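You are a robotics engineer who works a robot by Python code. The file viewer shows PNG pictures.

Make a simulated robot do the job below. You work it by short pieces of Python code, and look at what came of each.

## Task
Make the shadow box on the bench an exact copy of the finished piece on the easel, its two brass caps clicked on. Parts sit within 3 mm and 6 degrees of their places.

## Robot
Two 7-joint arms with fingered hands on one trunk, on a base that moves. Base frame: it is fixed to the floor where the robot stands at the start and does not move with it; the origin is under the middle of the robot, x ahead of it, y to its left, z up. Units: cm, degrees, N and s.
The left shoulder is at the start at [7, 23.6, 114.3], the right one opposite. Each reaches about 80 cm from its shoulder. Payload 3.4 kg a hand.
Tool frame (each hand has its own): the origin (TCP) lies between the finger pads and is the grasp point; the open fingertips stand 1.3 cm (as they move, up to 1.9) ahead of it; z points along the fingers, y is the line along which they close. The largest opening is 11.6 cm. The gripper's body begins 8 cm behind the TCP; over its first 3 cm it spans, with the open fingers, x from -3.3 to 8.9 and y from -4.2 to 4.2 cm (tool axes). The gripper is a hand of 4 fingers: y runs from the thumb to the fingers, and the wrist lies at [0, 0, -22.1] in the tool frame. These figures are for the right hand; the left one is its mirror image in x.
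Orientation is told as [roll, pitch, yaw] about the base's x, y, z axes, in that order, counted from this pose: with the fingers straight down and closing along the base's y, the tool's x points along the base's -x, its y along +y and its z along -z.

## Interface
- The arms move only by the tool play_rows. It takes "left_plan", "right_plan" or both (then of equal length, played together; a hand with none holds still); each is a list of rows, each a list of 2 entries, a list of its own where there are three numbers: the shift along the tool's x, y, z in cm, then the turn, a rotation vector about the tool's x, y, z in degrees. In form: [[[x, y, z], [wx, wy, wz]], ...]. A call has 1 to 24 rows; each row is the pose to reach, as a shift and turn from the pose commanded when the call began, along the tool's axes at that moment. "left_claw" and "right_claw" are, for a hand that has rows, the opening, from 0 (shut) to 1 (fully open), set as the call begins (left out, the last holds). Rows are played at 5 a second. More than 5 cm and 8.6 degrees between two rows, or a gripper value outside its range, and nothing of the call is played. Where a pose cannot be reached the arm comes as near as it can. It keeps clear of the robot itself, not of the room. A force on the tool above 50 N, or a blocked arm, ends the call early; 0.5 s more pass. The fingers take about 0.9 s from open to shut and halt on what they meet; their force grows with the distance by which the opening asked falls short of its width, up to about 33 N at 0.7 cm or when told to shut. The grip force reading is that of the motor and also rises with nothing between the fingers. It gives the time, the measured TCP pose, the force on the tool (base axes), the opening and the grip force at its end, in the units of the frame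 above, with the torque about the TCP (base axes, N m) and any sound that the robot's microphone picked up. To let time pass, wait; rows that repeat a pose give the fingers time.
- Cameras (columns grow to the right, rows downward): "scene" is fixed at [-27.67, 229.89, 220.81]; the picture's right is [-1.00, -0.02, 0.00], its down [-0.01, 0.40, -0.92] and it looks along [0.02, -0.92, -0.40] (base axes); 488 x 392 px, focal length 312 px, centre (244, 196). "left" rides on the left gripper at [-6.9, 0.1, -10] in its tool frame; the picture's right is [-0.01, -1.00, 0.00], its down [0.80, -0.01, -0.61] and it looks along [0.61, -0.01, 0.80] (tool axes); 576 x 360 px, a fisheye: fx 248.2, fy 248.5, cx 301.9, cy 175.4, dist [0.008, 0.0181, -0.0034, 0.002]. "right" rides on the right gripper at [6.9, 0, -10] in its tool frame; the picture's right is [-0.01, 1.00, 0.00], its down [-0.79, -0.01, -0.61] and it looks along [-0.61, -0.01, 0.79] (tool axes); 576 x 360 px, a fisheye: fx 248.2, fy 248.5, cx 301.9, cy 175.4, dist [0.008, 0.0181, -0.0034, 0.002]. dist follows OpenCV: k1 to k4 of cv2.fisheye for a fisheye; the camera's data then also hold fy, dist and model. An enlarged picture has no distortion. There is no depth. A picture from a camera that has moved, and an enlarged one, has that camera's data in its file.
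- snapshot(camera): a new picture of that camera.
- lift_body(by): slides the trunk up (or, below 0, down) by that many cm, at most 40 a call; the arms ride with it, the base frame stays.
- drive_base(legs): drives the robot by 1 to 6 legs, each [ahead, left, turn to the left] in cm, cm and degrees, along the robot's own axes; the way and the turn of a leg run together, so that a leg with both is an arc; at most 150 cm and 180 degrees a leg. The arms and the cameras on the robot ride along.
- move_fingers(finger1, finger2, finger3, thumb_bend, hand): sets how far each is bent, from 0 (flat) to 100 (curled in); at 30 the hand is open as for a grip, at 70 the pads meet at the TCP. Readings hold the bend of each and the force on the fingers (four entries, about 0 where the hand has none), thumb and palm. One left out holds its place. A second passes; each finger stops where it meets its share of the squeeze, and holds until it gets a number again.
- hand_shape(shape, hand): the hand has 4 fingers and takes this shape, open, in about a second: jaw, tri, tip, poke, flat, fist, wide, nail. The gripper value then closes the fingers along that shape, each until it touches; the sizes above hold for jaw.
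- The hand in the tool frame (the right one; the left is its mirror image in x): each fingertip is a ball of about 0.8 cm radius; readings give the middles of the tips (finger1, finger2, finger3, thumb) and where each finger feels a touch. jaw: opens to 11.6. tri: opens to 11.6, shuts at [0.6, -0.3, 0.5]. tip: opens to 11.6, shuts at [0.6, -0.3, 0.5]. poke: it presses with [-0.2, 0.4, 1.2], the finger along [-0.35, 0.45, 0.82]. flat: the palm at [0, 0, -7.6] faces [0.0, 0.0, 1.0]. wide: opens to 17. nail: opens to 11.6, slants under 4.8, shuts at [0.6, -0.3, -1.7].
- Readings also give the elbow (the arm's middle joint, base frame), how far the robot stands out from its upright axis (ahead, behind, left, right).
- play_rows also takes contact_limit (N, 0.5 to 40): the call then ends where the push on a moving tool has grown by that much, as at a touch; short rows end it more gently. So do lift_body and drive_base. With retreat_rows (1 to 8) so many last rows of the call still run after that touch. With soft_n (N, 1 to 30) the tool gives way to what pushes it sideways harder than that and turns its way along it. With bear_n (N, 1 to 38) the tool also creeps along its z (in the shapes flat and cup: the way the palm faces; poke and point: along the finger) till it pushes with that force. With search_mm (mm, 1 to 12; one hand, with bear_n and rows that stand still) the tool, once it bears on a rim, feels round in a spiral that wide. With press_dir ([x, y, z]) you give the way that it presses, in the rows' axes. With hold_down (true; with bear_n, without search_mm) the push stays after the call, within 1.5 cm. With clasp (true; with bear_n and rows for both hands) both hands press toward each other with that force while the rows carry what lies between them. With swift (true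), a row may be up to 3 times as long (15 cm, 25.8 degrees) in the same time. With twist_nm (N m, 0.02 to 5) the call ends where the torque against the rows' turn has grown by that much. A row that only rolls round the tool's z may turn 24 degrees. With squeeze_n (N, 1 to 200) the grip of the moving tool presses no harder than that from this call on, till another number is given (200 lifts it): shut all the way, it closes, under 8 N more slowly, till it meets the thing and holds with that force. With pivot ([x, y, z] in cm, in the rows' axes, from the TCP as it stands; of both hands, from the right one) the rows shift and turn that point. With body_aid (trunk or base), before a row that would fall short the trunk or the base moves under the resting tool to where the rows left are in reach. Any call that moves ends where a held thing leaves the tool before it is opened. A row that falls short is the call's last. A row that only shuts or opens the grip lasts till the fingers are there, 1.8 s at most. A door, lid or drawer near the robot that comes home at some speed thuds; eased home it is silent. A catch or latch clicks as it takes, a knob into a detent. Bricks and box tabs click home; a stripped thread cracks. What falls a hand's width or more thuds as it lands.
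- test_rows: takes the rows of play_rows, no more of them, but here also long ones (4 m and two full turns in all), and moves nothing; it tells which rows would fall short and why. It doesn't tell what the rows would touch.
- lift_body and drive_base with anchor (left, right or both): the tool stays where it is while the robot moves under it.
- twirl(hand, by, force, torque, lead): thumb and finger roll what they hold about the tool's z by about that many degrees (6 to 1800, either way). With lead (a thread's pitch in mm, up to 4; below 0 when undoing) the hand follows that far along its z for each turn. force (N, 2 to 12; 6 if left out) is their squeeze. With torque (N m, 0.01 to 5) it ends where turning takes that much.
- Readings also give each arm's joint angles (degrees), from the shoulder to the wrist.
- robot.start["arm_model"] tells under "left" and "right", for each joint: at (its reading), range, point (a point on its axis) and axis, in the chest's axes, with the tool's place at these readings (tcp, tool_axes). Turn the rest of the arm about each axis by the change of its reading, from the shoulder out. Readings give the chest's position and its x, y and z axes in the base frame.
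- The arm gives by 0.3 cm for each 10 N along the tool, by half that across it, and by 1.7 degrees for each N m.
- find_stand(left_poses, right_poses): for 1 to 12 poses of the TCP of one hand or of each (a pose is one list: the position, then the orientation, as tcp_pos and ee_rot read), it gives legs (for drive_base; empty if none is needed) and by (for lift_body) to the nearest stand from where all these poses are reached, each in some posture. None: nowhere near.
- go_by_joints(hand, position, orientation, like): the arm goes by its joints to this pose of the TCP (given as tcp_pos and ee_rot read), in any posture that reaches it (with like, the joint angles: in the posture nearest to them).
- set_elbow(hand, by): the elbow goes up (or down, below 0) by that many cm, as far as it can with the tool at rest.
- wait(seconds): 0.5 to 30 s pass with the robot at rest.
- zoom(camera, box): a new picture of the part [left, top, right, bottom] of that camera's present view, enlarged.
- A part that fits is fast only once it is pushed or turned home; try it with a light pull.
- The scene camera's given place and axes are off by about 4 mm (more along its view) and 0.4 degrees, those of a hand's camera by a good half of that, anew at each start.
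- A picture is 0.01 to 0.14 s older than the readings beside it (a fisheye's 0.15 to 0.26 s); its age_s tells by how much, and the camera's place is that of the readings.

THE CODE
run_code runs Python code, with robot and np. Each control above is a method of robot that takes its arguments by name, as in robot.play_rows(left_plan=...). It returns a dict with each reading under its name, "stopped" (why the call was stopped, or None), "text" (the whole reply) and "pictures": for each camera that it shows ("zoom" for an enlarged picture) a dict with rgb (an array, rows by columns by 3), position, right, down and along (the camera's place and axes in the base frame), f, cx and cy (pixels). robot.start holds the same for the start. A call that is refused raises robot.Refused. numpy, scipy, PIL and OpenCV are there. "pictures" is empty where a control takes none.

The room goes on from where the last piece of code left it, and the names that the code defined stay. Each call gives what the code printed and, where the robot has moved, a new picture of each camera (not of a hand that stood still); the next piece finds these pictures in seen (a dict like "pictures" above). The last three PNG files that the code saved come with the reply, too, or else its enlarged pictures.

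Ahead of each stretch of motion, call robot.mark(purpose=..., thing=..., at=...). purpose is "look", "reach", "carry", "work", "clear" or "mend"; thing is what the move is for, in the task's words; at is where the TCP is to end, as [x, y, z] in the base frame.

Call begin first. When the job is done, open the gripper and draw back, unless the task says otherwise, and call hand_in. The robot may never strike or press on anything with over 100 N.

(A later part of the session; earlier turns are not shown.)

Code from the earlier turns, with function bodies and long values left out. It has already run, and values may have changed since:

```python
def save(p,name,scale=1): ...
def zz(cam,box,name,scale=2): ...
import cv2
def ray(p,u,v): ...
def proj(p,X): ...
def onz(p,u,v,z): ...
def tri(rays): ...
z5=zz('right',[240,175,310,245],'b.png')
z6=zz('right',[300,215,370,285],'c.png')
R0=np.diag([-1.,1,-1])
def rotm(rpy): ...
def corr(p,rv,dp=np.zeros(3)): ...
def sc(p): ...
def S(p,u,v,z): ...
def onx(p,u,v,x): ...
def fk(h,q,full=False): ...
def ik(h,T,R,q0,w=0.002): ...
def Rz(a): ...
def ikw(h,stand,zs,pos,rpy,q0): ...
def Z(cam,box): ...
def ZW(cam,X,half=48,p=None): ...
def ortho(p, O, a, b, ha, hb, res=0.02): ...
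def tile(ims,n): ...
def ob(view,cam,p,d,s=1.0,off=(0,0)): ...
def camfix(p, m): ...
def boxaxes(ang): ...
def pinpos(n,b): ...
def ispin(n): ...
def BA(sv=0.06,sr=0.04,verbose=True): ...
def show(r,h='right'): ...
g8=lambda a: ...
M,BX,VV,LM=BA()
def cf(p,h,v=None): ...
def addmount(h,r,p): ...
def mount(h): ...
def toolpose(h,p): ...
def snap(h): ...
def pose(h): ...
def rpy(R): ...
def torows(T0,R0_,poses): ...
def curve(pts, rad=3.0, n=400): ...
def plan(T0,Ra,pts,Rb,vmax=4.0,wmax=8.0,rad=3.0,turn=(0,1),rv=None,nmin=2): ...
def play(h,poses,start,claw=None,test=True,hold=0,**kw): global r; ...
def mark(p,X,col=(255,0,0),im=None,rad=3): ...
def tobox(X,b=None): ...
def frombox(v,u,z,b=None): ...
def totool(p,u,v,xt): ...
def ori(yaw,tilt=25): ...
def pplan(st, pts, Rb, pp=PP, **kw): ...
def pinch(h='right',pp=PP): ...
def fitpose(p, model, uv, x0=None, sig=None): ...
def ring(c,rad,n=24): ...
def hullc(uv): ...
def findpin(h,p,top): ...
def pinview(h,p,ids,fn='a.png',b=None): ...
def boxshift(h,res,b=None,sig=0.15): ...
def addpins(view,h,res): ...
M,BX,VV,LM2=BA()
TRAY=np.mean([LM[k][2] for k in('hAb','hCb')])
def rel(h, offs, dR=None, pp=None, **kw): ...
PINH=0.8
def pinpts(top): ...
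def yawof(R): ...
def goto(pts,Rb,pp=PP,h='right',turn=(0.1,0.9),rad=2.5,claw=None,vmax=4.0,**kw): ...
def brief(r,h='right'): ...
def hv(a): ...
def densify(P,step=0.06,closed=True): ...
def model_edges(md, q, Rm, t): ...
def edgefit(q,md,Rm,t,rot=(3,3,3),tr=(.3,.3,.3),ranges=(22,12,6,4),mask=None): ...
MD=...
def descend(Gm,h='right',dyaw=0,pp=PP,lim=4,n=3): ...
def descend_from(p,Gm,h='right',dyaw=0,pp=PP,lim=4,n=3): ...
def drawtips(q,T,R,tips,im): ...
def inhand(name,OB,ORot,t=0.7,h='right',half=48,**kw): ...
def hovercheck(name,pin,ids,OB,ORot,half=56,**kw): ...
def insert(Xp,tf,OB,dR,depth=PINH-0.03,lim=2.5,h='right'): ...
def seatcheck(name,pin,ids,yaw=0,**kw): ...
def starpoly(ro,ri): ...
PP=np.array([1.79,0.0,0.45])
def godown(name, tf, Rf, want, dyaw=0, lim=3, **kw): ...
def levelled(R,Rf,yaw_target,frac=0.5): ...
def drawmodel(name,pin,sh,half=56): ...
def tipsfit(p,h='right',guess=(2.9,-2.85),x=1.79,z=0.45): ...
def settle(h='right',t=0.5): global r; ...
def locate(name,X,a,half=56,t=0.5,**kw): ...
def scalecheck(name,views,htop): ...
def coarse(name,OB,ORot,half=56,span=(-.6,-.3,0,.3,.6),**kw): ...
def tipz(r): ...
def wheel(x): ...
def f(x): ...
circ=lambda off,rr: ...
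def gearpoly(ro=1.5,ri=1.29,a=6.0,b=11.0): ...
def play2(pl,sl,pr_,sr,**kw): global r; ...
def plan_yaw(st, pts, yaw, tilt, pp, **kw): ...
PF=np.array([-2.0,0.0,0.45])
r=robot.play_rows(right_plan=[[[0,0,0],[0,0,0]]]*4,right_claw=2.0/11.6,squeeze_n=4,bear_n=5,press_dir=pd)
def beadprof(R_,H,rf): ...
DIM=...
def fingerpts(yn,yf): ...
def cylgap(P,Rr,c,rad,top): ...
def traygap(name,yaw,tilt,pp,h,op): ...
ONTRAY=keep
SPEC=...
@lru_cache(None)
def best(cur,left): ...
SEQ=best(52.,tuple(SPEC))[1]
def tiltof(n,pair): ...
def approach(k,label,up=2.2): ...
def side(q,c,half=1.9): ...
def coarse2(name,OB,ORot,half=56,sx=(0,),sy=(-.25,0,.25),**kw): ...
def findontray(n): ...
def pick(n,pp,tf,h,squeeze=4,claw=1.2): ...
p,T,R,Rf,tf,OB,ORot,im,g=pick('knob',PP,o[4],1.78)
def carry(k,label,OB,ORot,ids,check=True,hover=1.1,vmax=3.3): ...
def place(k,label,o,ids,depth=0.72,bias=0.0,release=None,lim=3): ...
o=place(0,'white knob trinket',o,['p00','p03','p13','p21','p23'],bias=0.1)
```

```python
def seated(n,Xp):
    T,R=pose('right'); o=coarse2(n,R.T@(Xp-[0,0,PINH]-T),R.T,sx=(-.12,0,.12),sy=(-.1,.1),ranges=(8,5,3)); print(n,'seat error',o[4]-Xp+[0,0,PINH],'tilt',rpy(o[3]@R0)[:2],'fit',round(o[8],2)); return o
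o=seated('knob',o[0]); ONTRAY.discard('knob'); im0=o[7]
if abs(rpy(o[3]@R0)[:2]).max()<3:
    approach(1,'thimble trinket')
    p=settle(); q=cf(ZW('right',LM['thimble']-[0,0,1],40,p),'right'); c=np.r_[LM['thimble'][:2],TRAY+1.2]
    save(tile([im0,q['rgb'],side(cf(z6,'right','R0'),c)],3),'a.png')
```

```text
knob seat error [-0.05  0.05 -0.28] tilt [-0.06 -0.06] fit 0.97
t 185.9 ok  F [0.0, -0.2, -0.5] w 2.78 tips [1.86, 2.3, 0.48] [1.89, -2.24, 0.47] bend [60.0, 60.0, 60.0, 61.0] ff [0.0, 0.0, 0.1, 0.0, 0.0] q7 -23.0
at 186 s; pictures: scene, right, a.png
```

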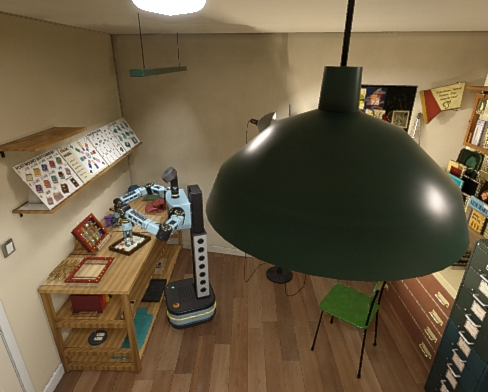

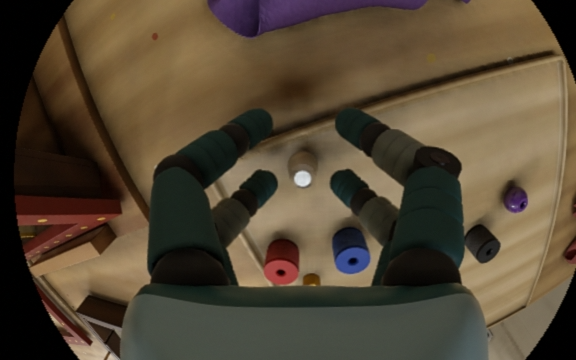

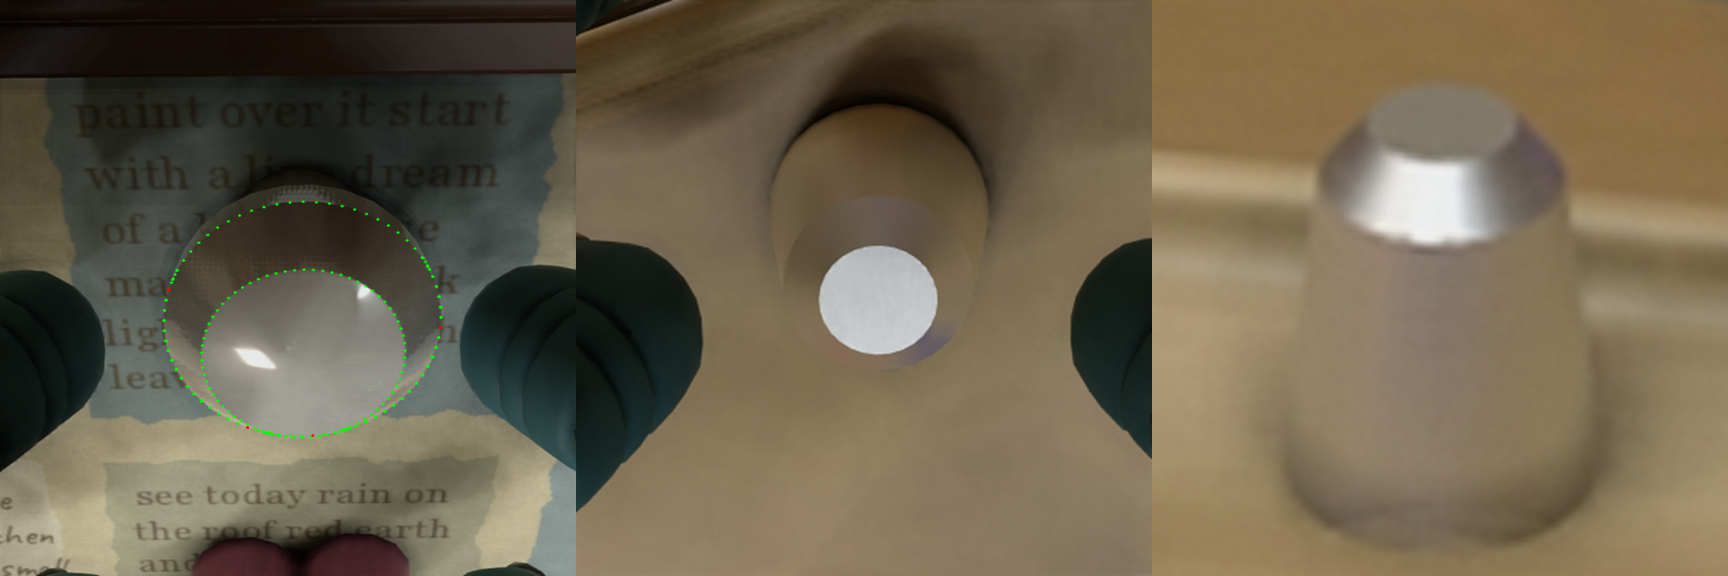

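```python
MD['thimble']={'prof':[(1.0,0),(0.82,1.83),(0.5,2.2)],'rings':[(0.5,2.2),(0.82,1.83)]}
T,R=pose('right'); o=coarse2('thimble',R.T@(np.r_[LM['thimble'][:2],TRAY-0.05]-T),R.T,half=40,sx=(-.15,0,.15),sy=(-.15,0,.15),rot=(.3,.3,.1),tr=(.3,.3,.1),ranges=(12,6,4,3)); print(o[4],o[8]); save(o[7],'b.png')
if o[8]>0.55:
    p,T,R,Rf,tf,OB,ORot,im,g=pick('thimble',PF,o[4],1.25,squeeze=3,claw=0.6)
```

```text
[ 87.44 -18.68  80.85] 0.7615384615384615
t 187.3 ok  F [0.5, 0.0, 0.5] w 2.78 tips [1.86, 2.3, 0.48] [1.89, -2.24, 0.47] bend [60.0, 60.0, 60.0, 61.0] ff [0.0, 0.0, 0.0, 0.0, 0.0] q7 -22.7
before: pinch - thing [0.06 0.06 1.33] along/side [ 0.03 -0.08] 0.73
t 189.7 ok  F [-0.4, 0.8, 0.2] w 1.03 tips [1.86, 1.03, 0.3] [1.91, -0.89, 0.4] bend [69.0, 65.0, 65.0, 68.0] ff [0.0, 2.7, 2.8, 0.0, 0.0] q7 -22.7
   far tips [-1.88  1.46  0.51] [-1.89 -1.5   0.46] ff [0.0, 2.7, 2.8, 0.0, 0.0] F [-0.4, 0.8, 0.2]
after: pinch - thing [ 0.06 -0.08  1.36] [-0.48 -1.38  0.05] 0.81
at 190 s; pictures: scene, right, b.png, a.png
```

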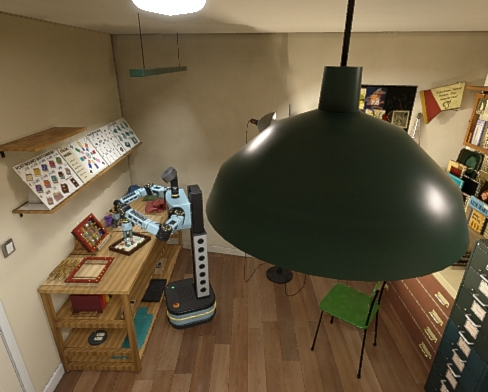

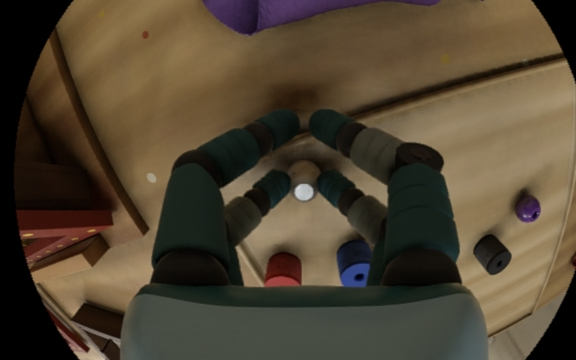

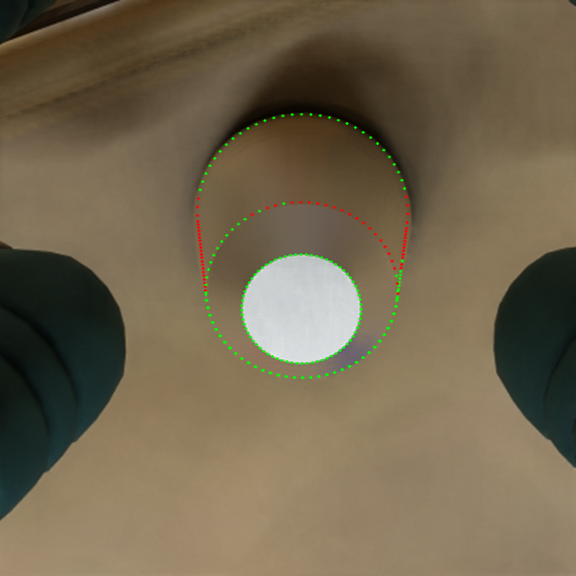

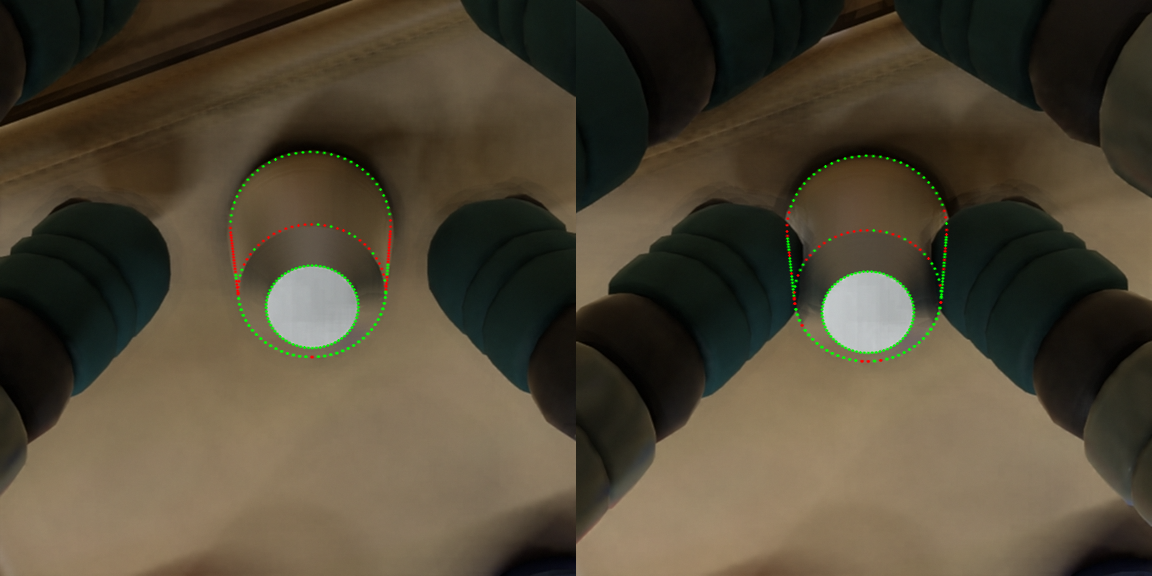

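```python
o=carry(1,'thimble trinket',OB,ORot,['p00','p03','p13','p20','p21','p23'],vmax=3.0)
```

```text
lifted: moved [ 0.02  0.01 -0.02] tilt 1.7 fit 0.85 [0.0, 2.7, 2.7, 0.0, 0.1]
t 195.4 ok  F [0.8, 0.5, -0.1] w 1.03 tips [1.86, 1.03, 0.3] [1.91, -0.89, 0.4] bend [69.0, 66.0, 66.0, 68.0] ff [0.1, 2.6, 2.6, 0.1, 0.1] q7 40.9
in hand moved [-0.02 -0.03  0.02] [0.64 0.27 0.17] fit 0.81
[('p03', 1.08), ('p13', 0.89), ('p23', 0.98)]
box shift [ 0.01 -0.02  0.27] res [-0.    0.01 -0.   -0.    0.   -0.  ]
hole - pin top [-0.11  0.15  0.91] turn [-0.88 -1.88 22.88]
at 196 s; pictures: scene, right, a.png
```

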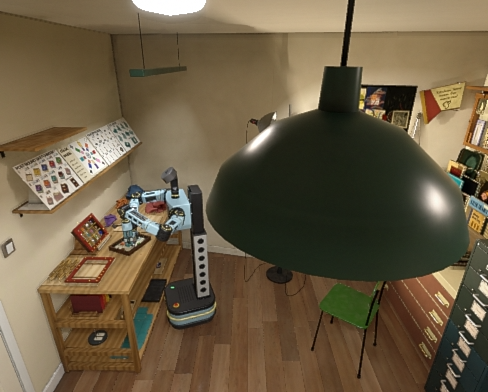

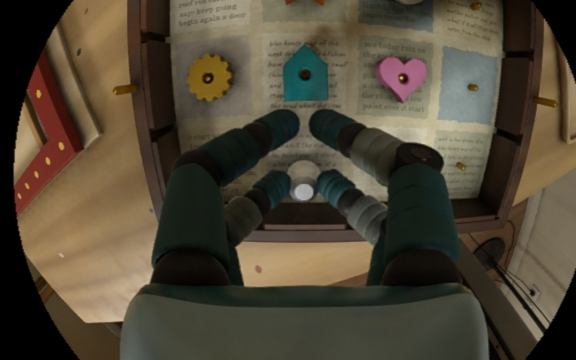

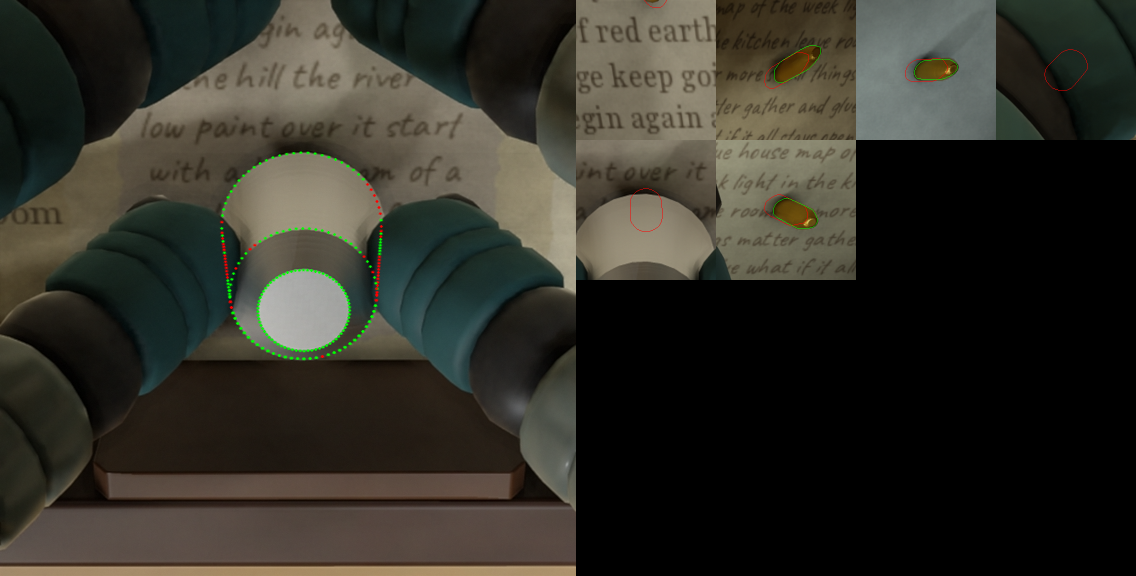

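```python
o=place(1,'thimble trinket',o,['p03','p13','p23'],bias=-0.15,depth=0.68)
o=seated('thimble',o[0]); save(o[7],'b.png')
```

```text
t 198.2 ok  F [-0.3, -0.4, 0.4] w 1.04 tips [1.86, 1.03, 0.3] [1.91, -0.89, 0.4] bend [69.0, 66.0, 66.0, 68.0] ff [0.0, 2.4, 2.6, 0.1, 0.1] q7 40.4
in hand moved [-0.1   0.   -0.03] [ 0.04 -3.47  0.02] fit 0.78
[('p03', 1.16), ('p13', 0.89), ('p23', 0.98)]
box shift [-0.03 -0.03  0.18] res [ 0.    0.01 -0.   -0.01]
hole - pin top [ 0.16 -0.01 -0.42] turn [ 1.22  1.06 22.9 ]
t 200.0 ok  F [0.3, -0.2, 0.5] w 2.73 tips [1.89, 2.26, 0.53] [1.91, -2.22, 0.48] bend [61.0, 61.0, 61.0, 60.0] ff [0.0, 0.0, 0.0, 0.0, 0.0] q7 40.4
in hand moved [-0.15  0.02  0.2 ] [-0.58  1.83 -0.16] fit 0.82
[('p03', 1.17), ('p13', 0.9), ('p23', 0.98)]
box shift [-0.04 -0.02  0.18] res [ 0.    0.01 -0.   -0.01]
hole - pin top [ 0.07  0.   -0.65] turn [-0.32 -0.14 22.9 ]
thimble seat error [ 0.06 -0.04  0.1 ] tilt [-1.51 -0.63] fit 0.87
at 201 s; pictures: scene, right, a.png, b.png
```

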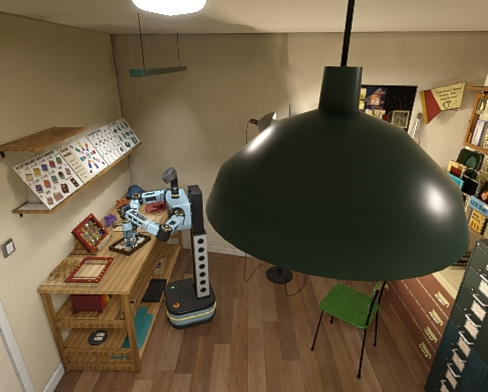

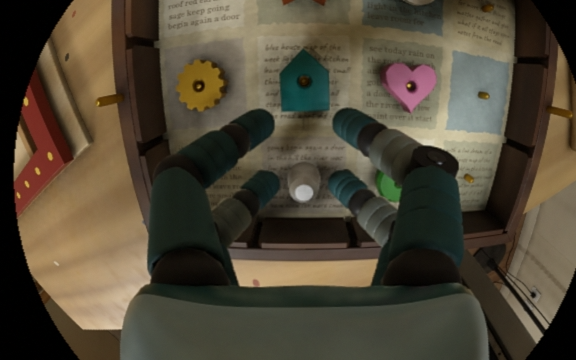

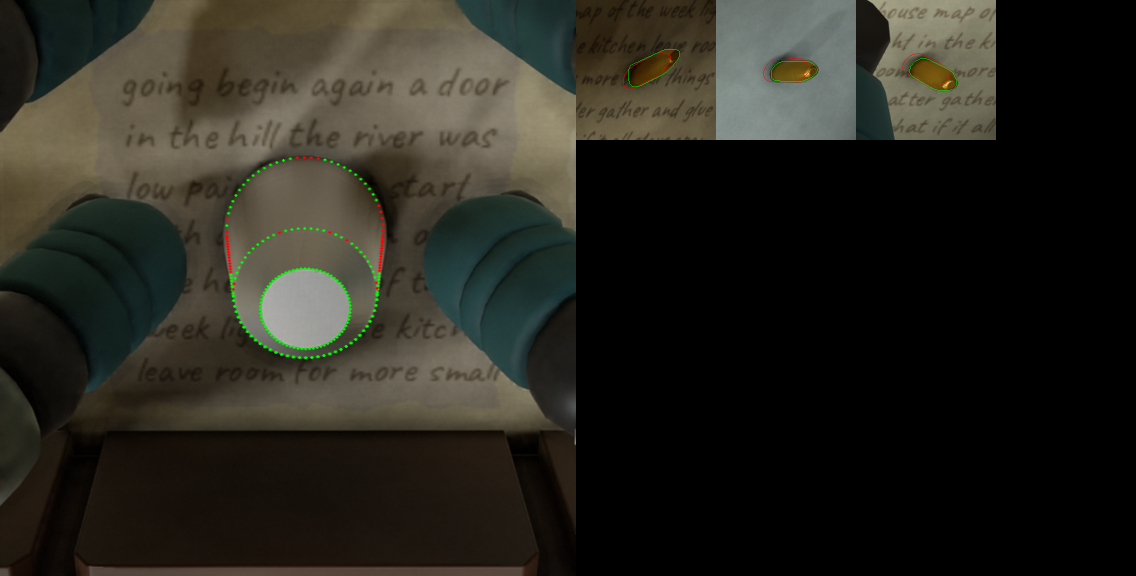

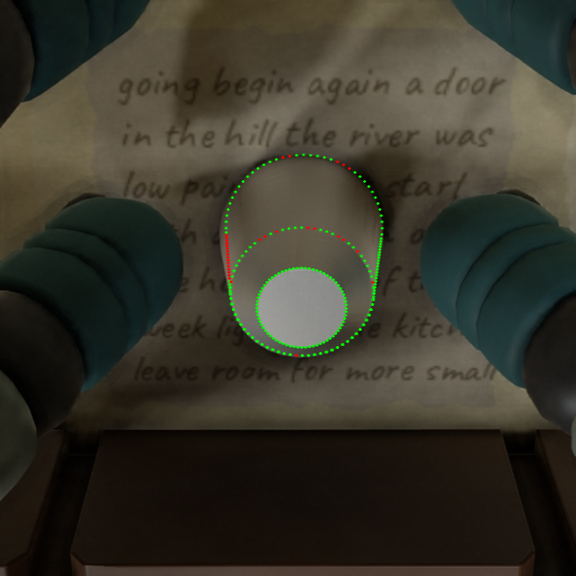

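```python
ONTRAY.discard('thimble')
pl_=snap('left'); print('cork seen from the left camera at',proj(cf(pl_,'left'),LM['cork']))
approach(2,'cork trinket')
p=settle(); q=cf(ZW('right',LM['cork']-[0,0,1],44,p),'right'); c=np.r_[63.75,-30.65,TRAY+1.2]
save(tile([q['rgb'],side(cf(z5,'right','R0'),c)],2),'a.png')
```

```text
cork seen from the left camera at [[565.53 156.38]]
t 204.4 ok  F [0.3, -0.3, -0.1] w 3.28 tips [1.85, 2.53, 0.49] [1.86, -2.35, 0.42] bend [59.0, 59.0, 59.0, 59.0] ff [0.0, 0.0, 0.0, 0.1, 0.1] q7 7.0
at 205 s; pictures: scene, right, a.png
```

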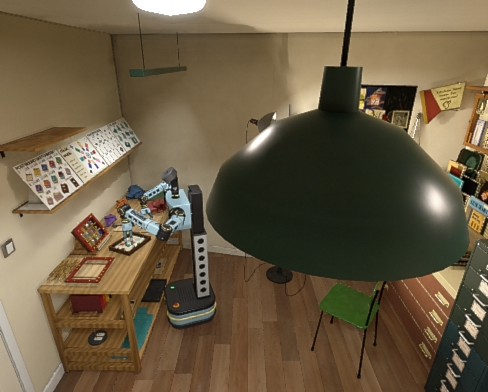

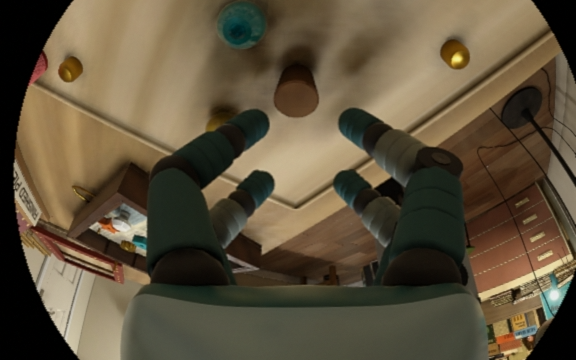

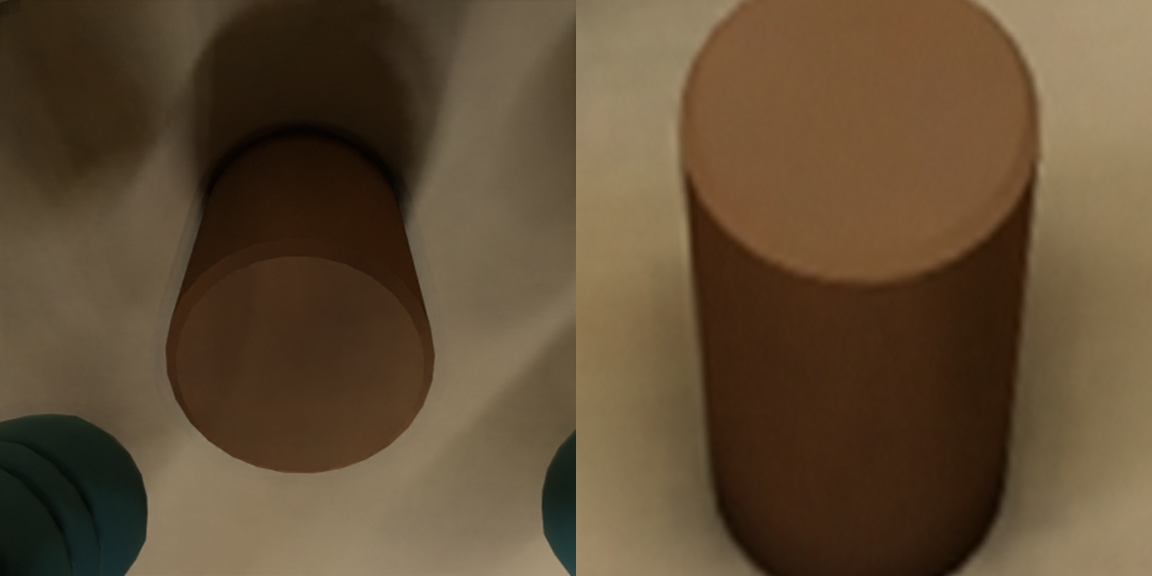

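```python
MD['cork']={'prof':[(0.96,0),(1.2,2.3),(1.1,2.4)],'rings':[(1.1,2.4)],'zmin':0.05}
o=findontray('cork'); print(o[4],o[8])
if o[8]>0.7:
    p,T,R,Rf,tf,OB,ORot,im,g=pick('cork',PP,o[4],1.55,squeeze=3.5,claw=1.0); save(im,'b.png')
    if r['right_finger forces'][0]>1.5: o=carry(2,'cork trinket',OB,ORot,['p00','p03','p13','p20','p23'],check=False)
```

```text
[ 62.64 -22.    80.67] 0.8647058823529412
t 205.9 ok  F [0.3, -0.5, 0.3] w 3.28 tips [1.85, 2.53, 0.49] [1.86, -2.35, 0.42] bend [59.0, 59.0, 59.0, 59.0] ff [0.0, 0.1, 0.0, 0.0, 0.0] q7 6.5
before: pinch - thing [0.13 0.02 1.47] along/side [ 0.06 -0.11] 0.92
t 208.1 ok  F [1.1, 0.4, 0.5] w 1.59 tips [1.93, 1.74, 0.45] [1.83, -1.63, 0.44] bend [63.0, 68.0, 68.0, 64.0] ff [4.3, 0.0, 0.0, 0.1, 4.3] q7 6.6
   far tips [-1.89  1.25  0.31] [-1.87 -1.17  0.27] ff [4.3, 0.0, 0.0, 0.1, 4.3] F [1.1, 0.4, 0.5]
after: pinch - thing [ 0.01 -0.06  1.46] [-0.29 -0.17 -0.05] 0.87
t 211.6 ok  F [-0.4, -0.2, 0.3] w 1.58 tips [1.93, 1.74, 0.45] [1.83, -1.63, 0.44] bend [63.0, 68.0, 68.0, 64.0] ff [4.2, 0.1, 0.0, 0.0, 4.2] q7 117.4
in hand moved [ 0.01 -0.01 -0.17] [ 1.17 -4.09 -0.3 ] fit 0.7
[('p03', 1.06), ('p23', 0.96)]
box shift [ 0.09 -0.06  0.16] res [ 0. -0. -0.  0.]
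hole - pin top [-0.03 -0.23  1.15] turn [  3.93  -1.31 -37.04]
at 212 s; pictures: scene, right, b.png, a.png
```

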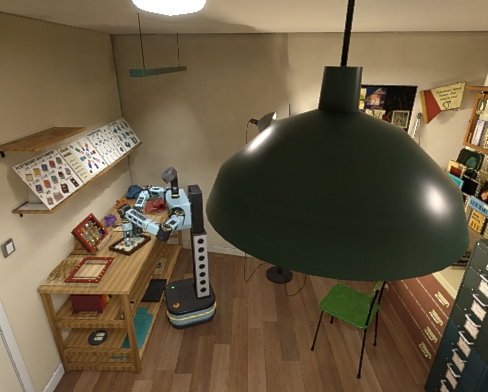

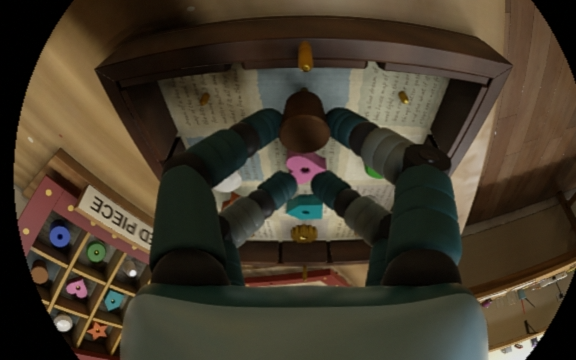

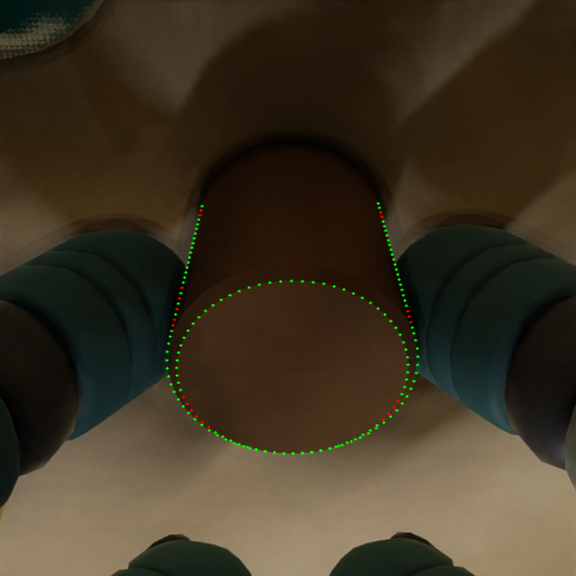

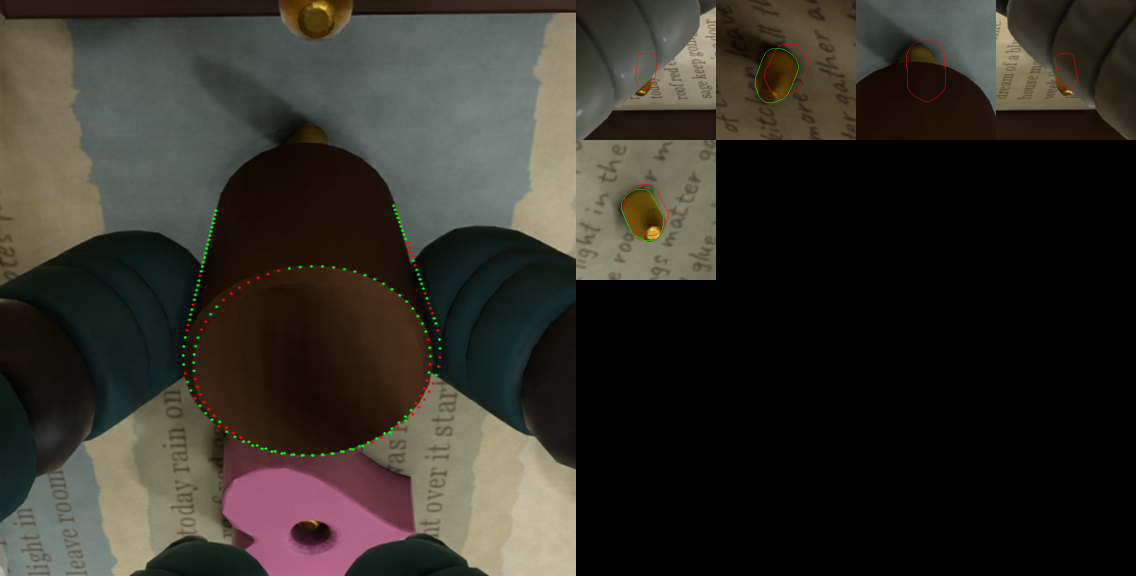

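```python
import inspect
print(OB,ORot,o[3],SPEC)
T,R=pose('right'); print(T,rpy(R))
MD['cork2']=dict(MD['cork']); MD['cork2'].pop('zmin')
a=coarse2('cork2',OB,ORot,sx=(0,),sy=(0,),rot=(1.5,1.5,.1),ranges=(10,6,4,3))
print(a[5]-OB,rpy(a[3]@R0),a[8],a[4]-o[0])
p=snap('right'); q=cf(ZW('right',T+R@OB+[0,0,0.7],64,p),'right')
im=mark(q,np.vstack([ring(T+R@OB,0.96,36),ring(T+R@OB+[0,0,2.4],1.1,36)]),rad=1)
im=mark(q,ring(o[0],0.3,12),col=(0,255,255),im=im,rad=1)
save(tile([a[7],im],2),'a.png'); save(p,'b.png',2)
```

```text
[ 2.1  -0.03  1.88] [[ 0.59 -0.77 -0.25]
 [-0.8  -0.6  -0.  ]
 [-0.15  0.2  -0.97]] [ 2.11 -0.04  1.7 ] {'red': ('p00', 22.2, 0, 2.0), 'cork': ('p13', 247.2, 14, 1.6), 'yellow': ('p20', 112.2, 0, 1.1), 'purple': ('p03', 292.2, 0, 1.1), 'thimble': ('p21', 157.2, 15, 1.15), 'knob': ('p02', 337.2, 10, 1.9), 'blue': ('p23', 202.2, 0, 2.0)}
[63.87  2.75 84.99] [  0.16 -14.08  67.27]
[ 0.01 -0.   -0.02] [ -0.93  -0.36 -59.84] 0.8465346534653465 [-0.03 -0.19  1.  ]
at 212 s; pictures: a.png, b.png
```

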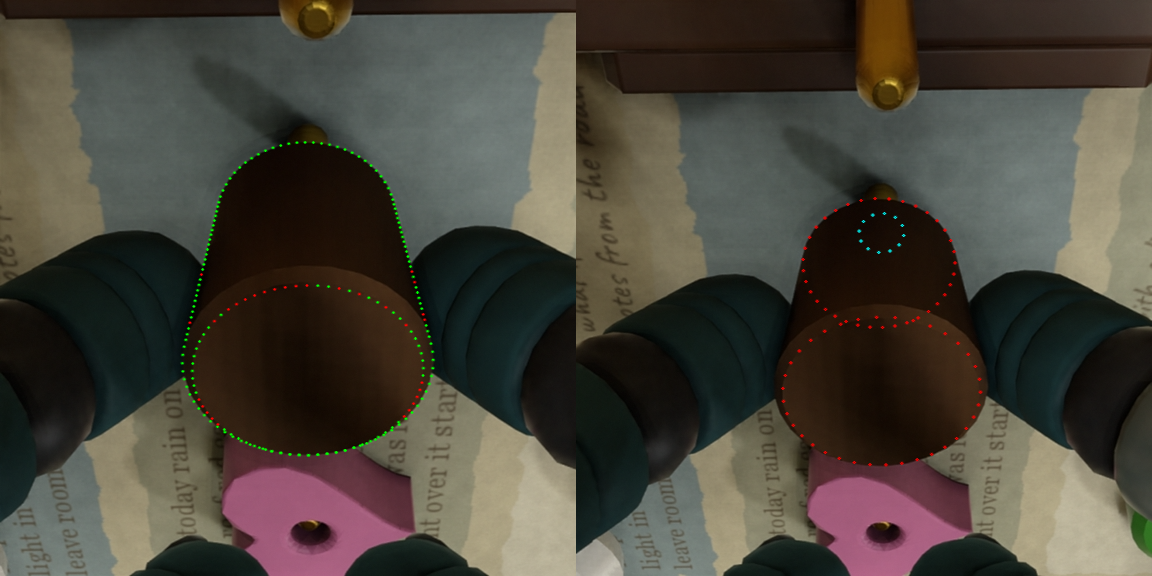

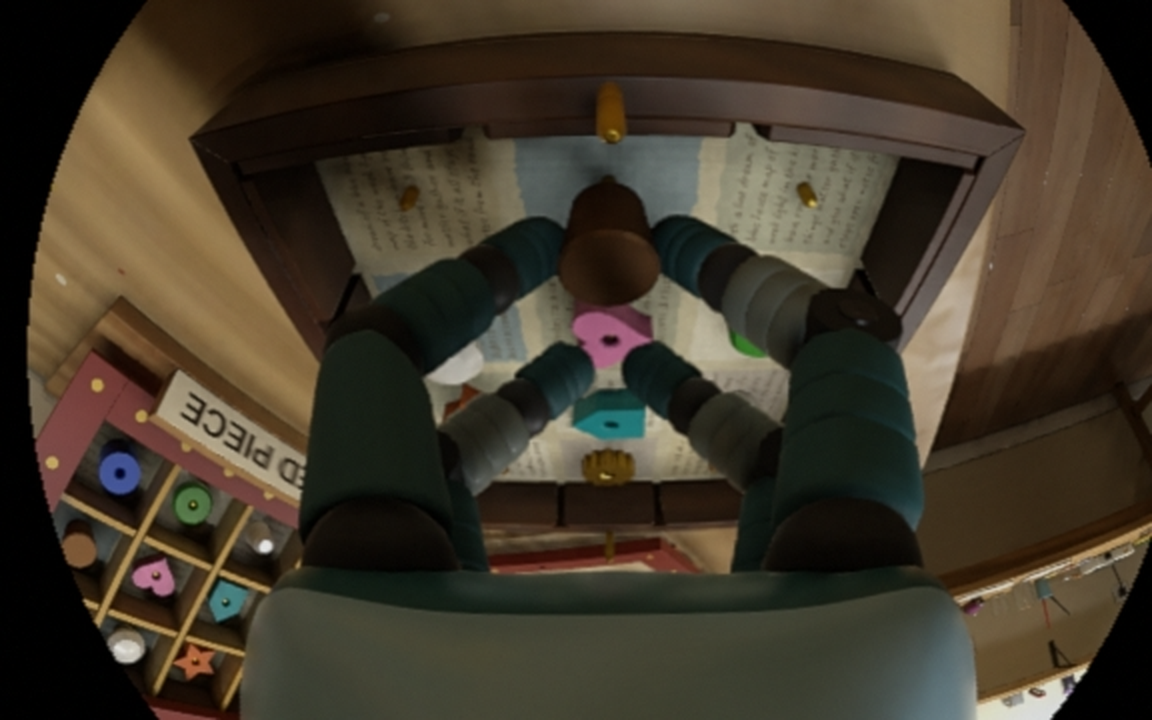

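```python
MD['cork']={'prof':[(0.96,0),(1.2,2.3),(1.1,2.4)],'rings':[(1.2,2.3)]}
o=hovercheck('cork','p13',['p03','p23'],OB,ORot,rot=(1.5,1.5,.1),ranges=(10,6,4,3))
if np.linalg.norm((o[1]-o[0])[:2])<0.35 and np.degrees(np.arccos(o[2][2,2]))<3:
    o=place(2,'cork trinket',o,['p03','p23'])
```

```text
in hand moved [ 0.   -0.   -0.02] [-0.05  0.08  0.01] fit 0.97
[('p03', 1.72), ('p23', 0.96)]
box shift [0.06 0.05 0.02] res [ 0. -0.]
hole - pin top [ 0.   -0.29  1.14] turn [ -0.22   0.27 -37.05]
t 214.0 ok  F [-0.2, -0.1, 0.9] w 1.59 tips [1.93, 1.74, 0.45] [1.83, -1.63, 0.44] bend [64.0, 68.0, 68.0, 64.0] ff [4.3, 0.0, 0.0, 0.0, 4.3] q7 117.8
in hand moved [ 0.16 -0.   -0.06] [-0.17  5.02  0.06] fit 0.91
[('p03', 1.7), ('p23', 0.97)]
box shift [0.04 0.09 0.07] res [-0. -0.]
hole - pin top [-0.01 -0.1  -0.65] turn [ -5.43   0.86 -37.09]
t 215.9 ok  F [0.7, 0.2, 0.4] w 2.93 tips [1.87, 2.3, 0.4] [1.85, -2.41, 0.53] bend [60.0, 60.0, 60.0, 60.0] ff [0.0, 0.1, 0.0, 0.0, 0.0] q7 117.8
in hand moved [-0.01  0.01  0.05] [ 0.43 -4.71 -0.12] fit 0.98
[('p03', 1.21), ('p23', 0.97)]
box shift [0.04 0.09 0.07] res [ 0. -0.]
hole - pin top [-0.01 -0.1  -0.74] turn [ -0.64   0.05 -37.12]
at 216 s; pictures: scene, right, a.png
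```

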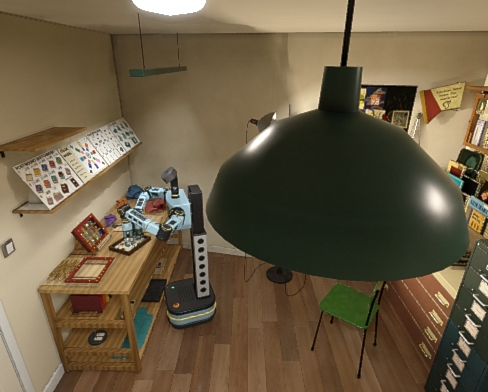

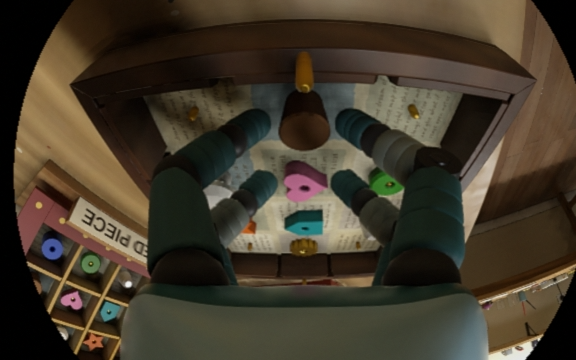

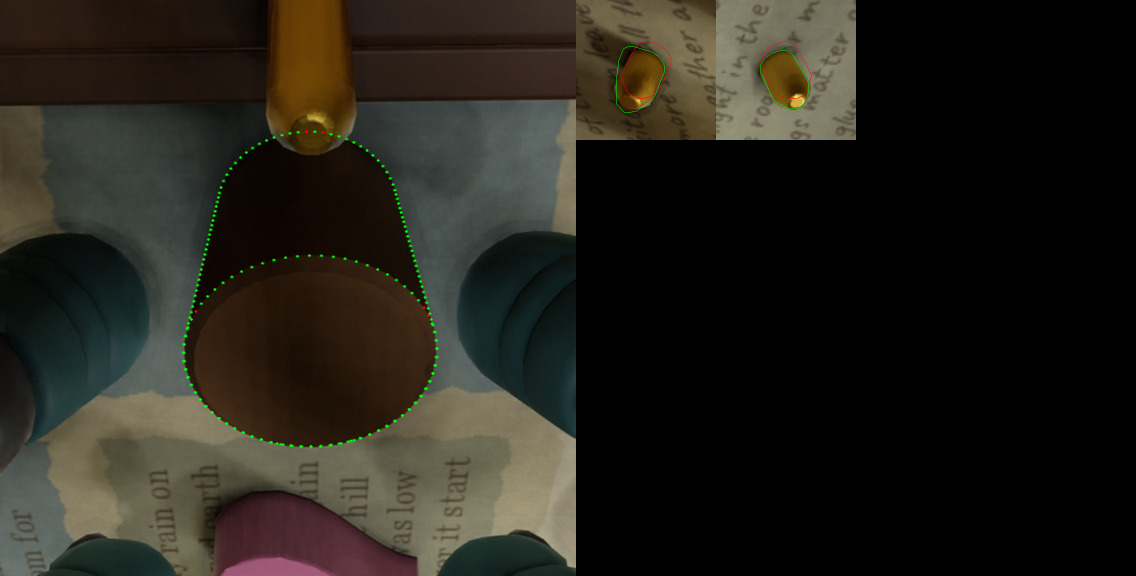

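```python
ONTRAY.discard('cork')
print(traygap('yellow',90,0,PF,1.1,1.2+0.8+0.48))
approach(3,'yellow bead'); settle(); o=findontray('yellow'); print(o[4],LM['yellow'],o[8],rpy(o[3]@R0)); save(o[7],'a.png')
```

```text
(np.float64(1.1360251955850988), 'tealbead')
t 219.0 ok  F [0.2, 0.0, -0.6] w 3.32 tips [1.84, 2.49, 0.44] [1.88, -2.49, 0.48] bend [58.0, 58.0, 58.0, 59.0] ff [0.1, 0.1, 0.0, 0.1, 0.1] q7 61.7
[ 64.92 -16.6   80.91] [ 64.74 -16.53  82.77] 0.9041666666666667 [0.13 0.13 0.  ]
at 219 s; pictures: scene, right, a.png
```

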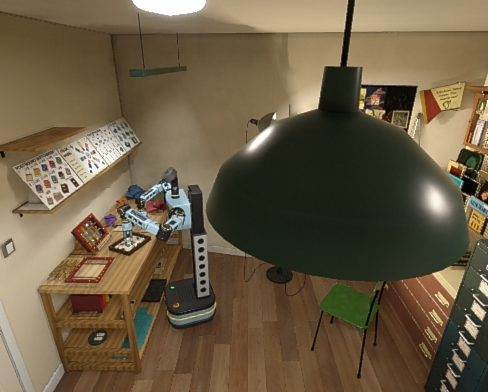

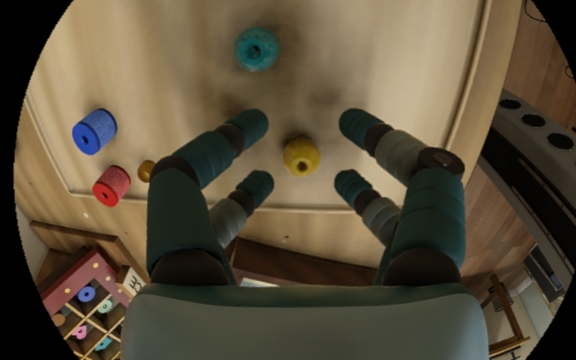

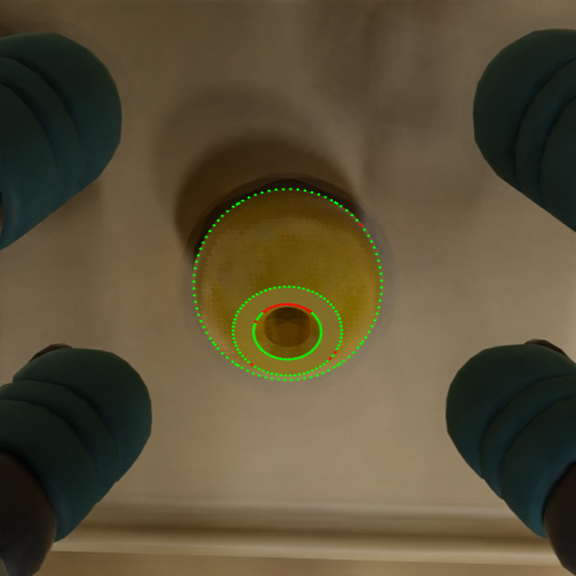

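```python
tf=np.array([64.92,-16.53,80.8])
o=pick('yellow',PF,tf,1.15,squeeze=3.5,claw=1.0); OB,ORot=o[5],o[6]; print(OB,o[4])
```

```text
t 220.6 ok  F [-0.5, -1.3, -0.7] w 3.32 tips [1.84, 2.49, 0.44] [1.88, -2.49, 0.48] bend [58.0, 58.0, 58.0, 59.0] ff [0.1, 0.0, 0.1, 0.0, 0.0] q7 61.6
before: pinch - thing [0.09 0.01 0.99] along/side [-0.01 -0.09] 0.86
t 227.0 ok  F [-0.3, -0.3, 0.5] w 1.59 tips [1.97, 1.2, 0.44] [1.91, -1.2, 0.34] bend [68.0, 63.0, 63.0, 65.0] ff [0.0, 3.5, 3.5, 0.1, 0.0] q7 61.6
   far tips [-1.96  1.82  0.5 ] [-1.92 -1.73  0.45] ff [0.0, 3.5, 3.5, 0.1, 0.0] F [-0.3, -0.3, 0.5]
after: pinch - thing [-0.06 -0.04  1.01] [-0.01  0.12 -0.  ] 0.84
[-2.04 -0.05  1.46] [ 65.03 -16.64  80.87]
at 227 s; pictures: scene, right, a.png
```

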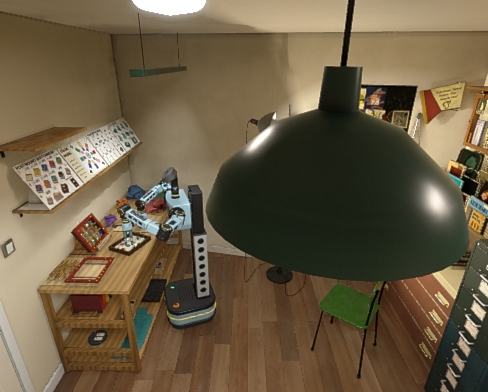

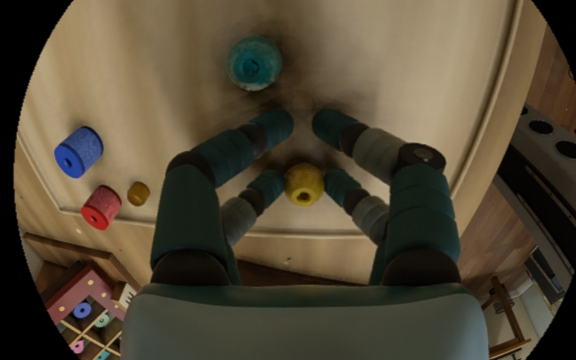

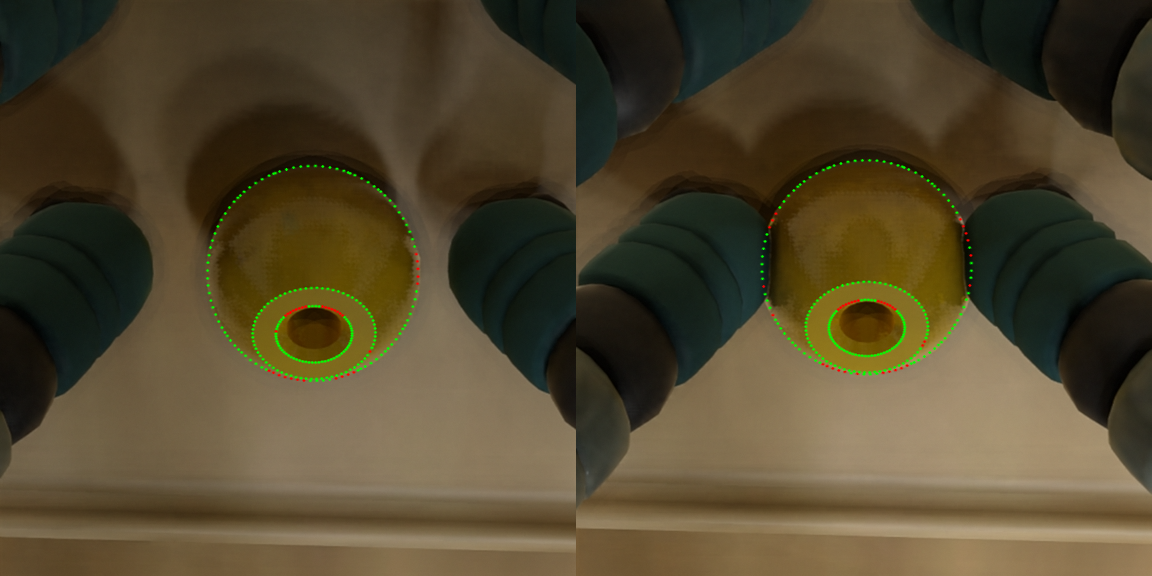

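```python
o=carry(3,'yellow bead',OB,ORot,['p20','p00'])
```

```text
lifted: moved [-0.03  0.01  0.07] tilt 0.7 fit 0.92 [0.1, 3.5, 3.5, 0.0, 0.0]
t 232.3 ok  F [-1.0, -0.3, -0.1] w 1.58 tips [1.97, 1.2, 0.44] [1.91, -1.2, 0.34] bend [68.0, 63.0, 63.0, 65.0] ff [0.0, 3.4, 3.4, 0.0, 0.1] q7 71.6
in hand moved [ 0.06 -0.02 -0.07] [ 0.34 -0.12  0.  ] fit 0.91
[('p00', 1.08)]
box shift [ 0.08 -0.08  0.02] res [0. 0.]
hole - pin top [-0.41  0.13  1.04] turn [-0.84  0.18 45.28]
at 233 s; pictures: scene, right, a.png
```

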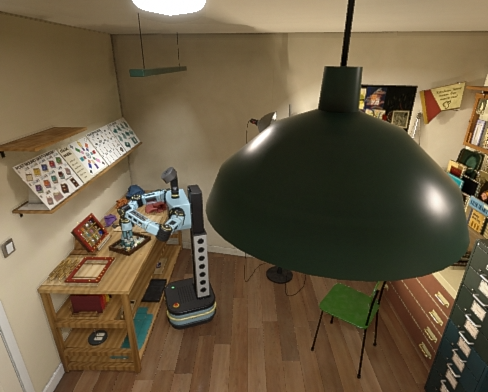

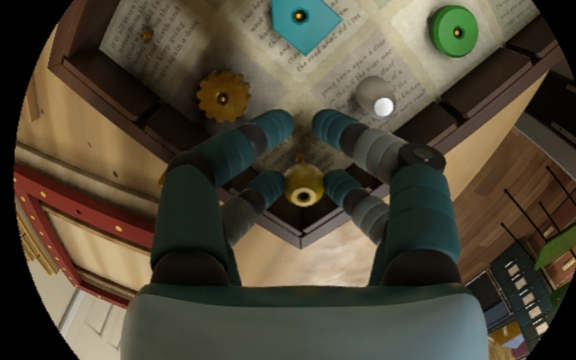

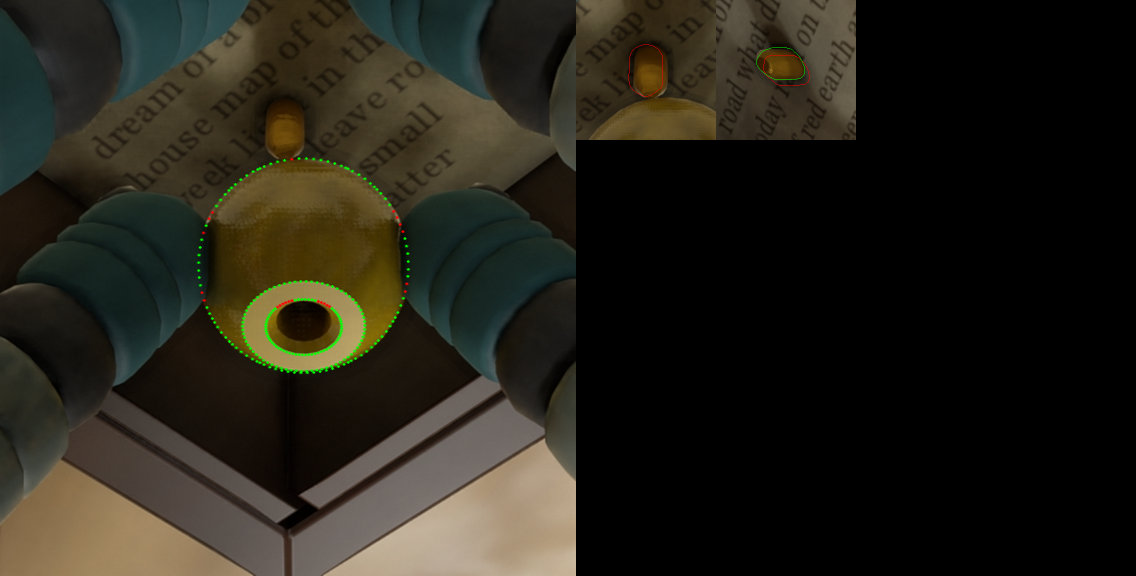

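```python
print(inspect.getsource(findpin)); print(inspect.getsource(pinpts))
p=snap('right'); ims=[]; ZZ={}
for n in ['p20','p10','p11','p22','p00','p21']:
    X=pinpos(n,BX); z=ZW('right',X-[0,0,.3],20,p); q=cf(z,'right'); ZZ[n]=z
    im=q['rgb'].copy(); cv2.polylines(im,[np.int32(hullc(proj(q,pinpts(X)))[1])],True,(255,0,0),1) ; im=mark(q,ring(X,0.12,12),col=(0,255,255),im=im,rad=1)
    ims.append(cv2.resize(im,(480,480))); print(n,proj(q,X))
save(tile(ims,3),'a.png')
```

```text
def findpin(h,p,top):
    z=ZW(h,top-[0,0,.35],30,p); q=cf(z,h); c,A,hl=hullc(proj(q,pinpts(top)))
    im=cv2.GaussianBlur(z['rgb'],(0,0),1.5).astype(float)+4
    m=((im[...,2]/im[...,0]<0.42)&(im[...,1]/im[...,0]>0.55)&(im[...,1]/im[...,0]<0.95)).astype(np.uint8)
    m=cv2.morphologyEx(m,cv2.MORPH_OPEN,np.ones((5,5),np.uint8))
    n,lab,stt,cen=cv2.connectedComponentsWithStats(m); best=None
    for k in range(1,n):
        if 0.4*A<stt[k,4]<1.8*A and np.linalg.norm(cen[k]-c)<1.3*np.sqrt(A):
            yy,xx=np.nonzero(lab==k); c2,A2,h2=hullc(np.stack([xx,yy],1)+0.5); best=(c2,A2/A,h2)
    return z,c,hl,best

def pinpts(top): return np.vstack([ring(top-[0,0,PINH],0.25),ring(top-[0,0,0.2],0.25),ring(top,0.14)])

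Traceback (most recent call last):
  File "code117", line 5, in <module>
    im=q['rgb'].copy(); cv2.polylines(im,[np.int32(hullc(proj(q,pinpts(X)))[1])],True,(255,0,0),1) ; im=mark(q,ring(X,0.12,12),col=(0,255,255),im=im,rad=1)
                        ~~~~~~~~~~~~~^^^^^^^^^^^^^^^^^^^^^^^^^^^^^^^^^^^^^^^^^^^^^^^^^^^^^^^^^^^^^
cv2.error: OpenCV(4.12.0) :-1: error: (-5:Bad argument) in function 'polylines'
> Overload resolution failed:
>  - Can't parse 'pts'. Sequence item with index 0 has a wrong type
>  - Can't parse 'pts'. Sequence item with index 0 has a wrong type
at 233 s; pictures: 1057_zoom.png
```

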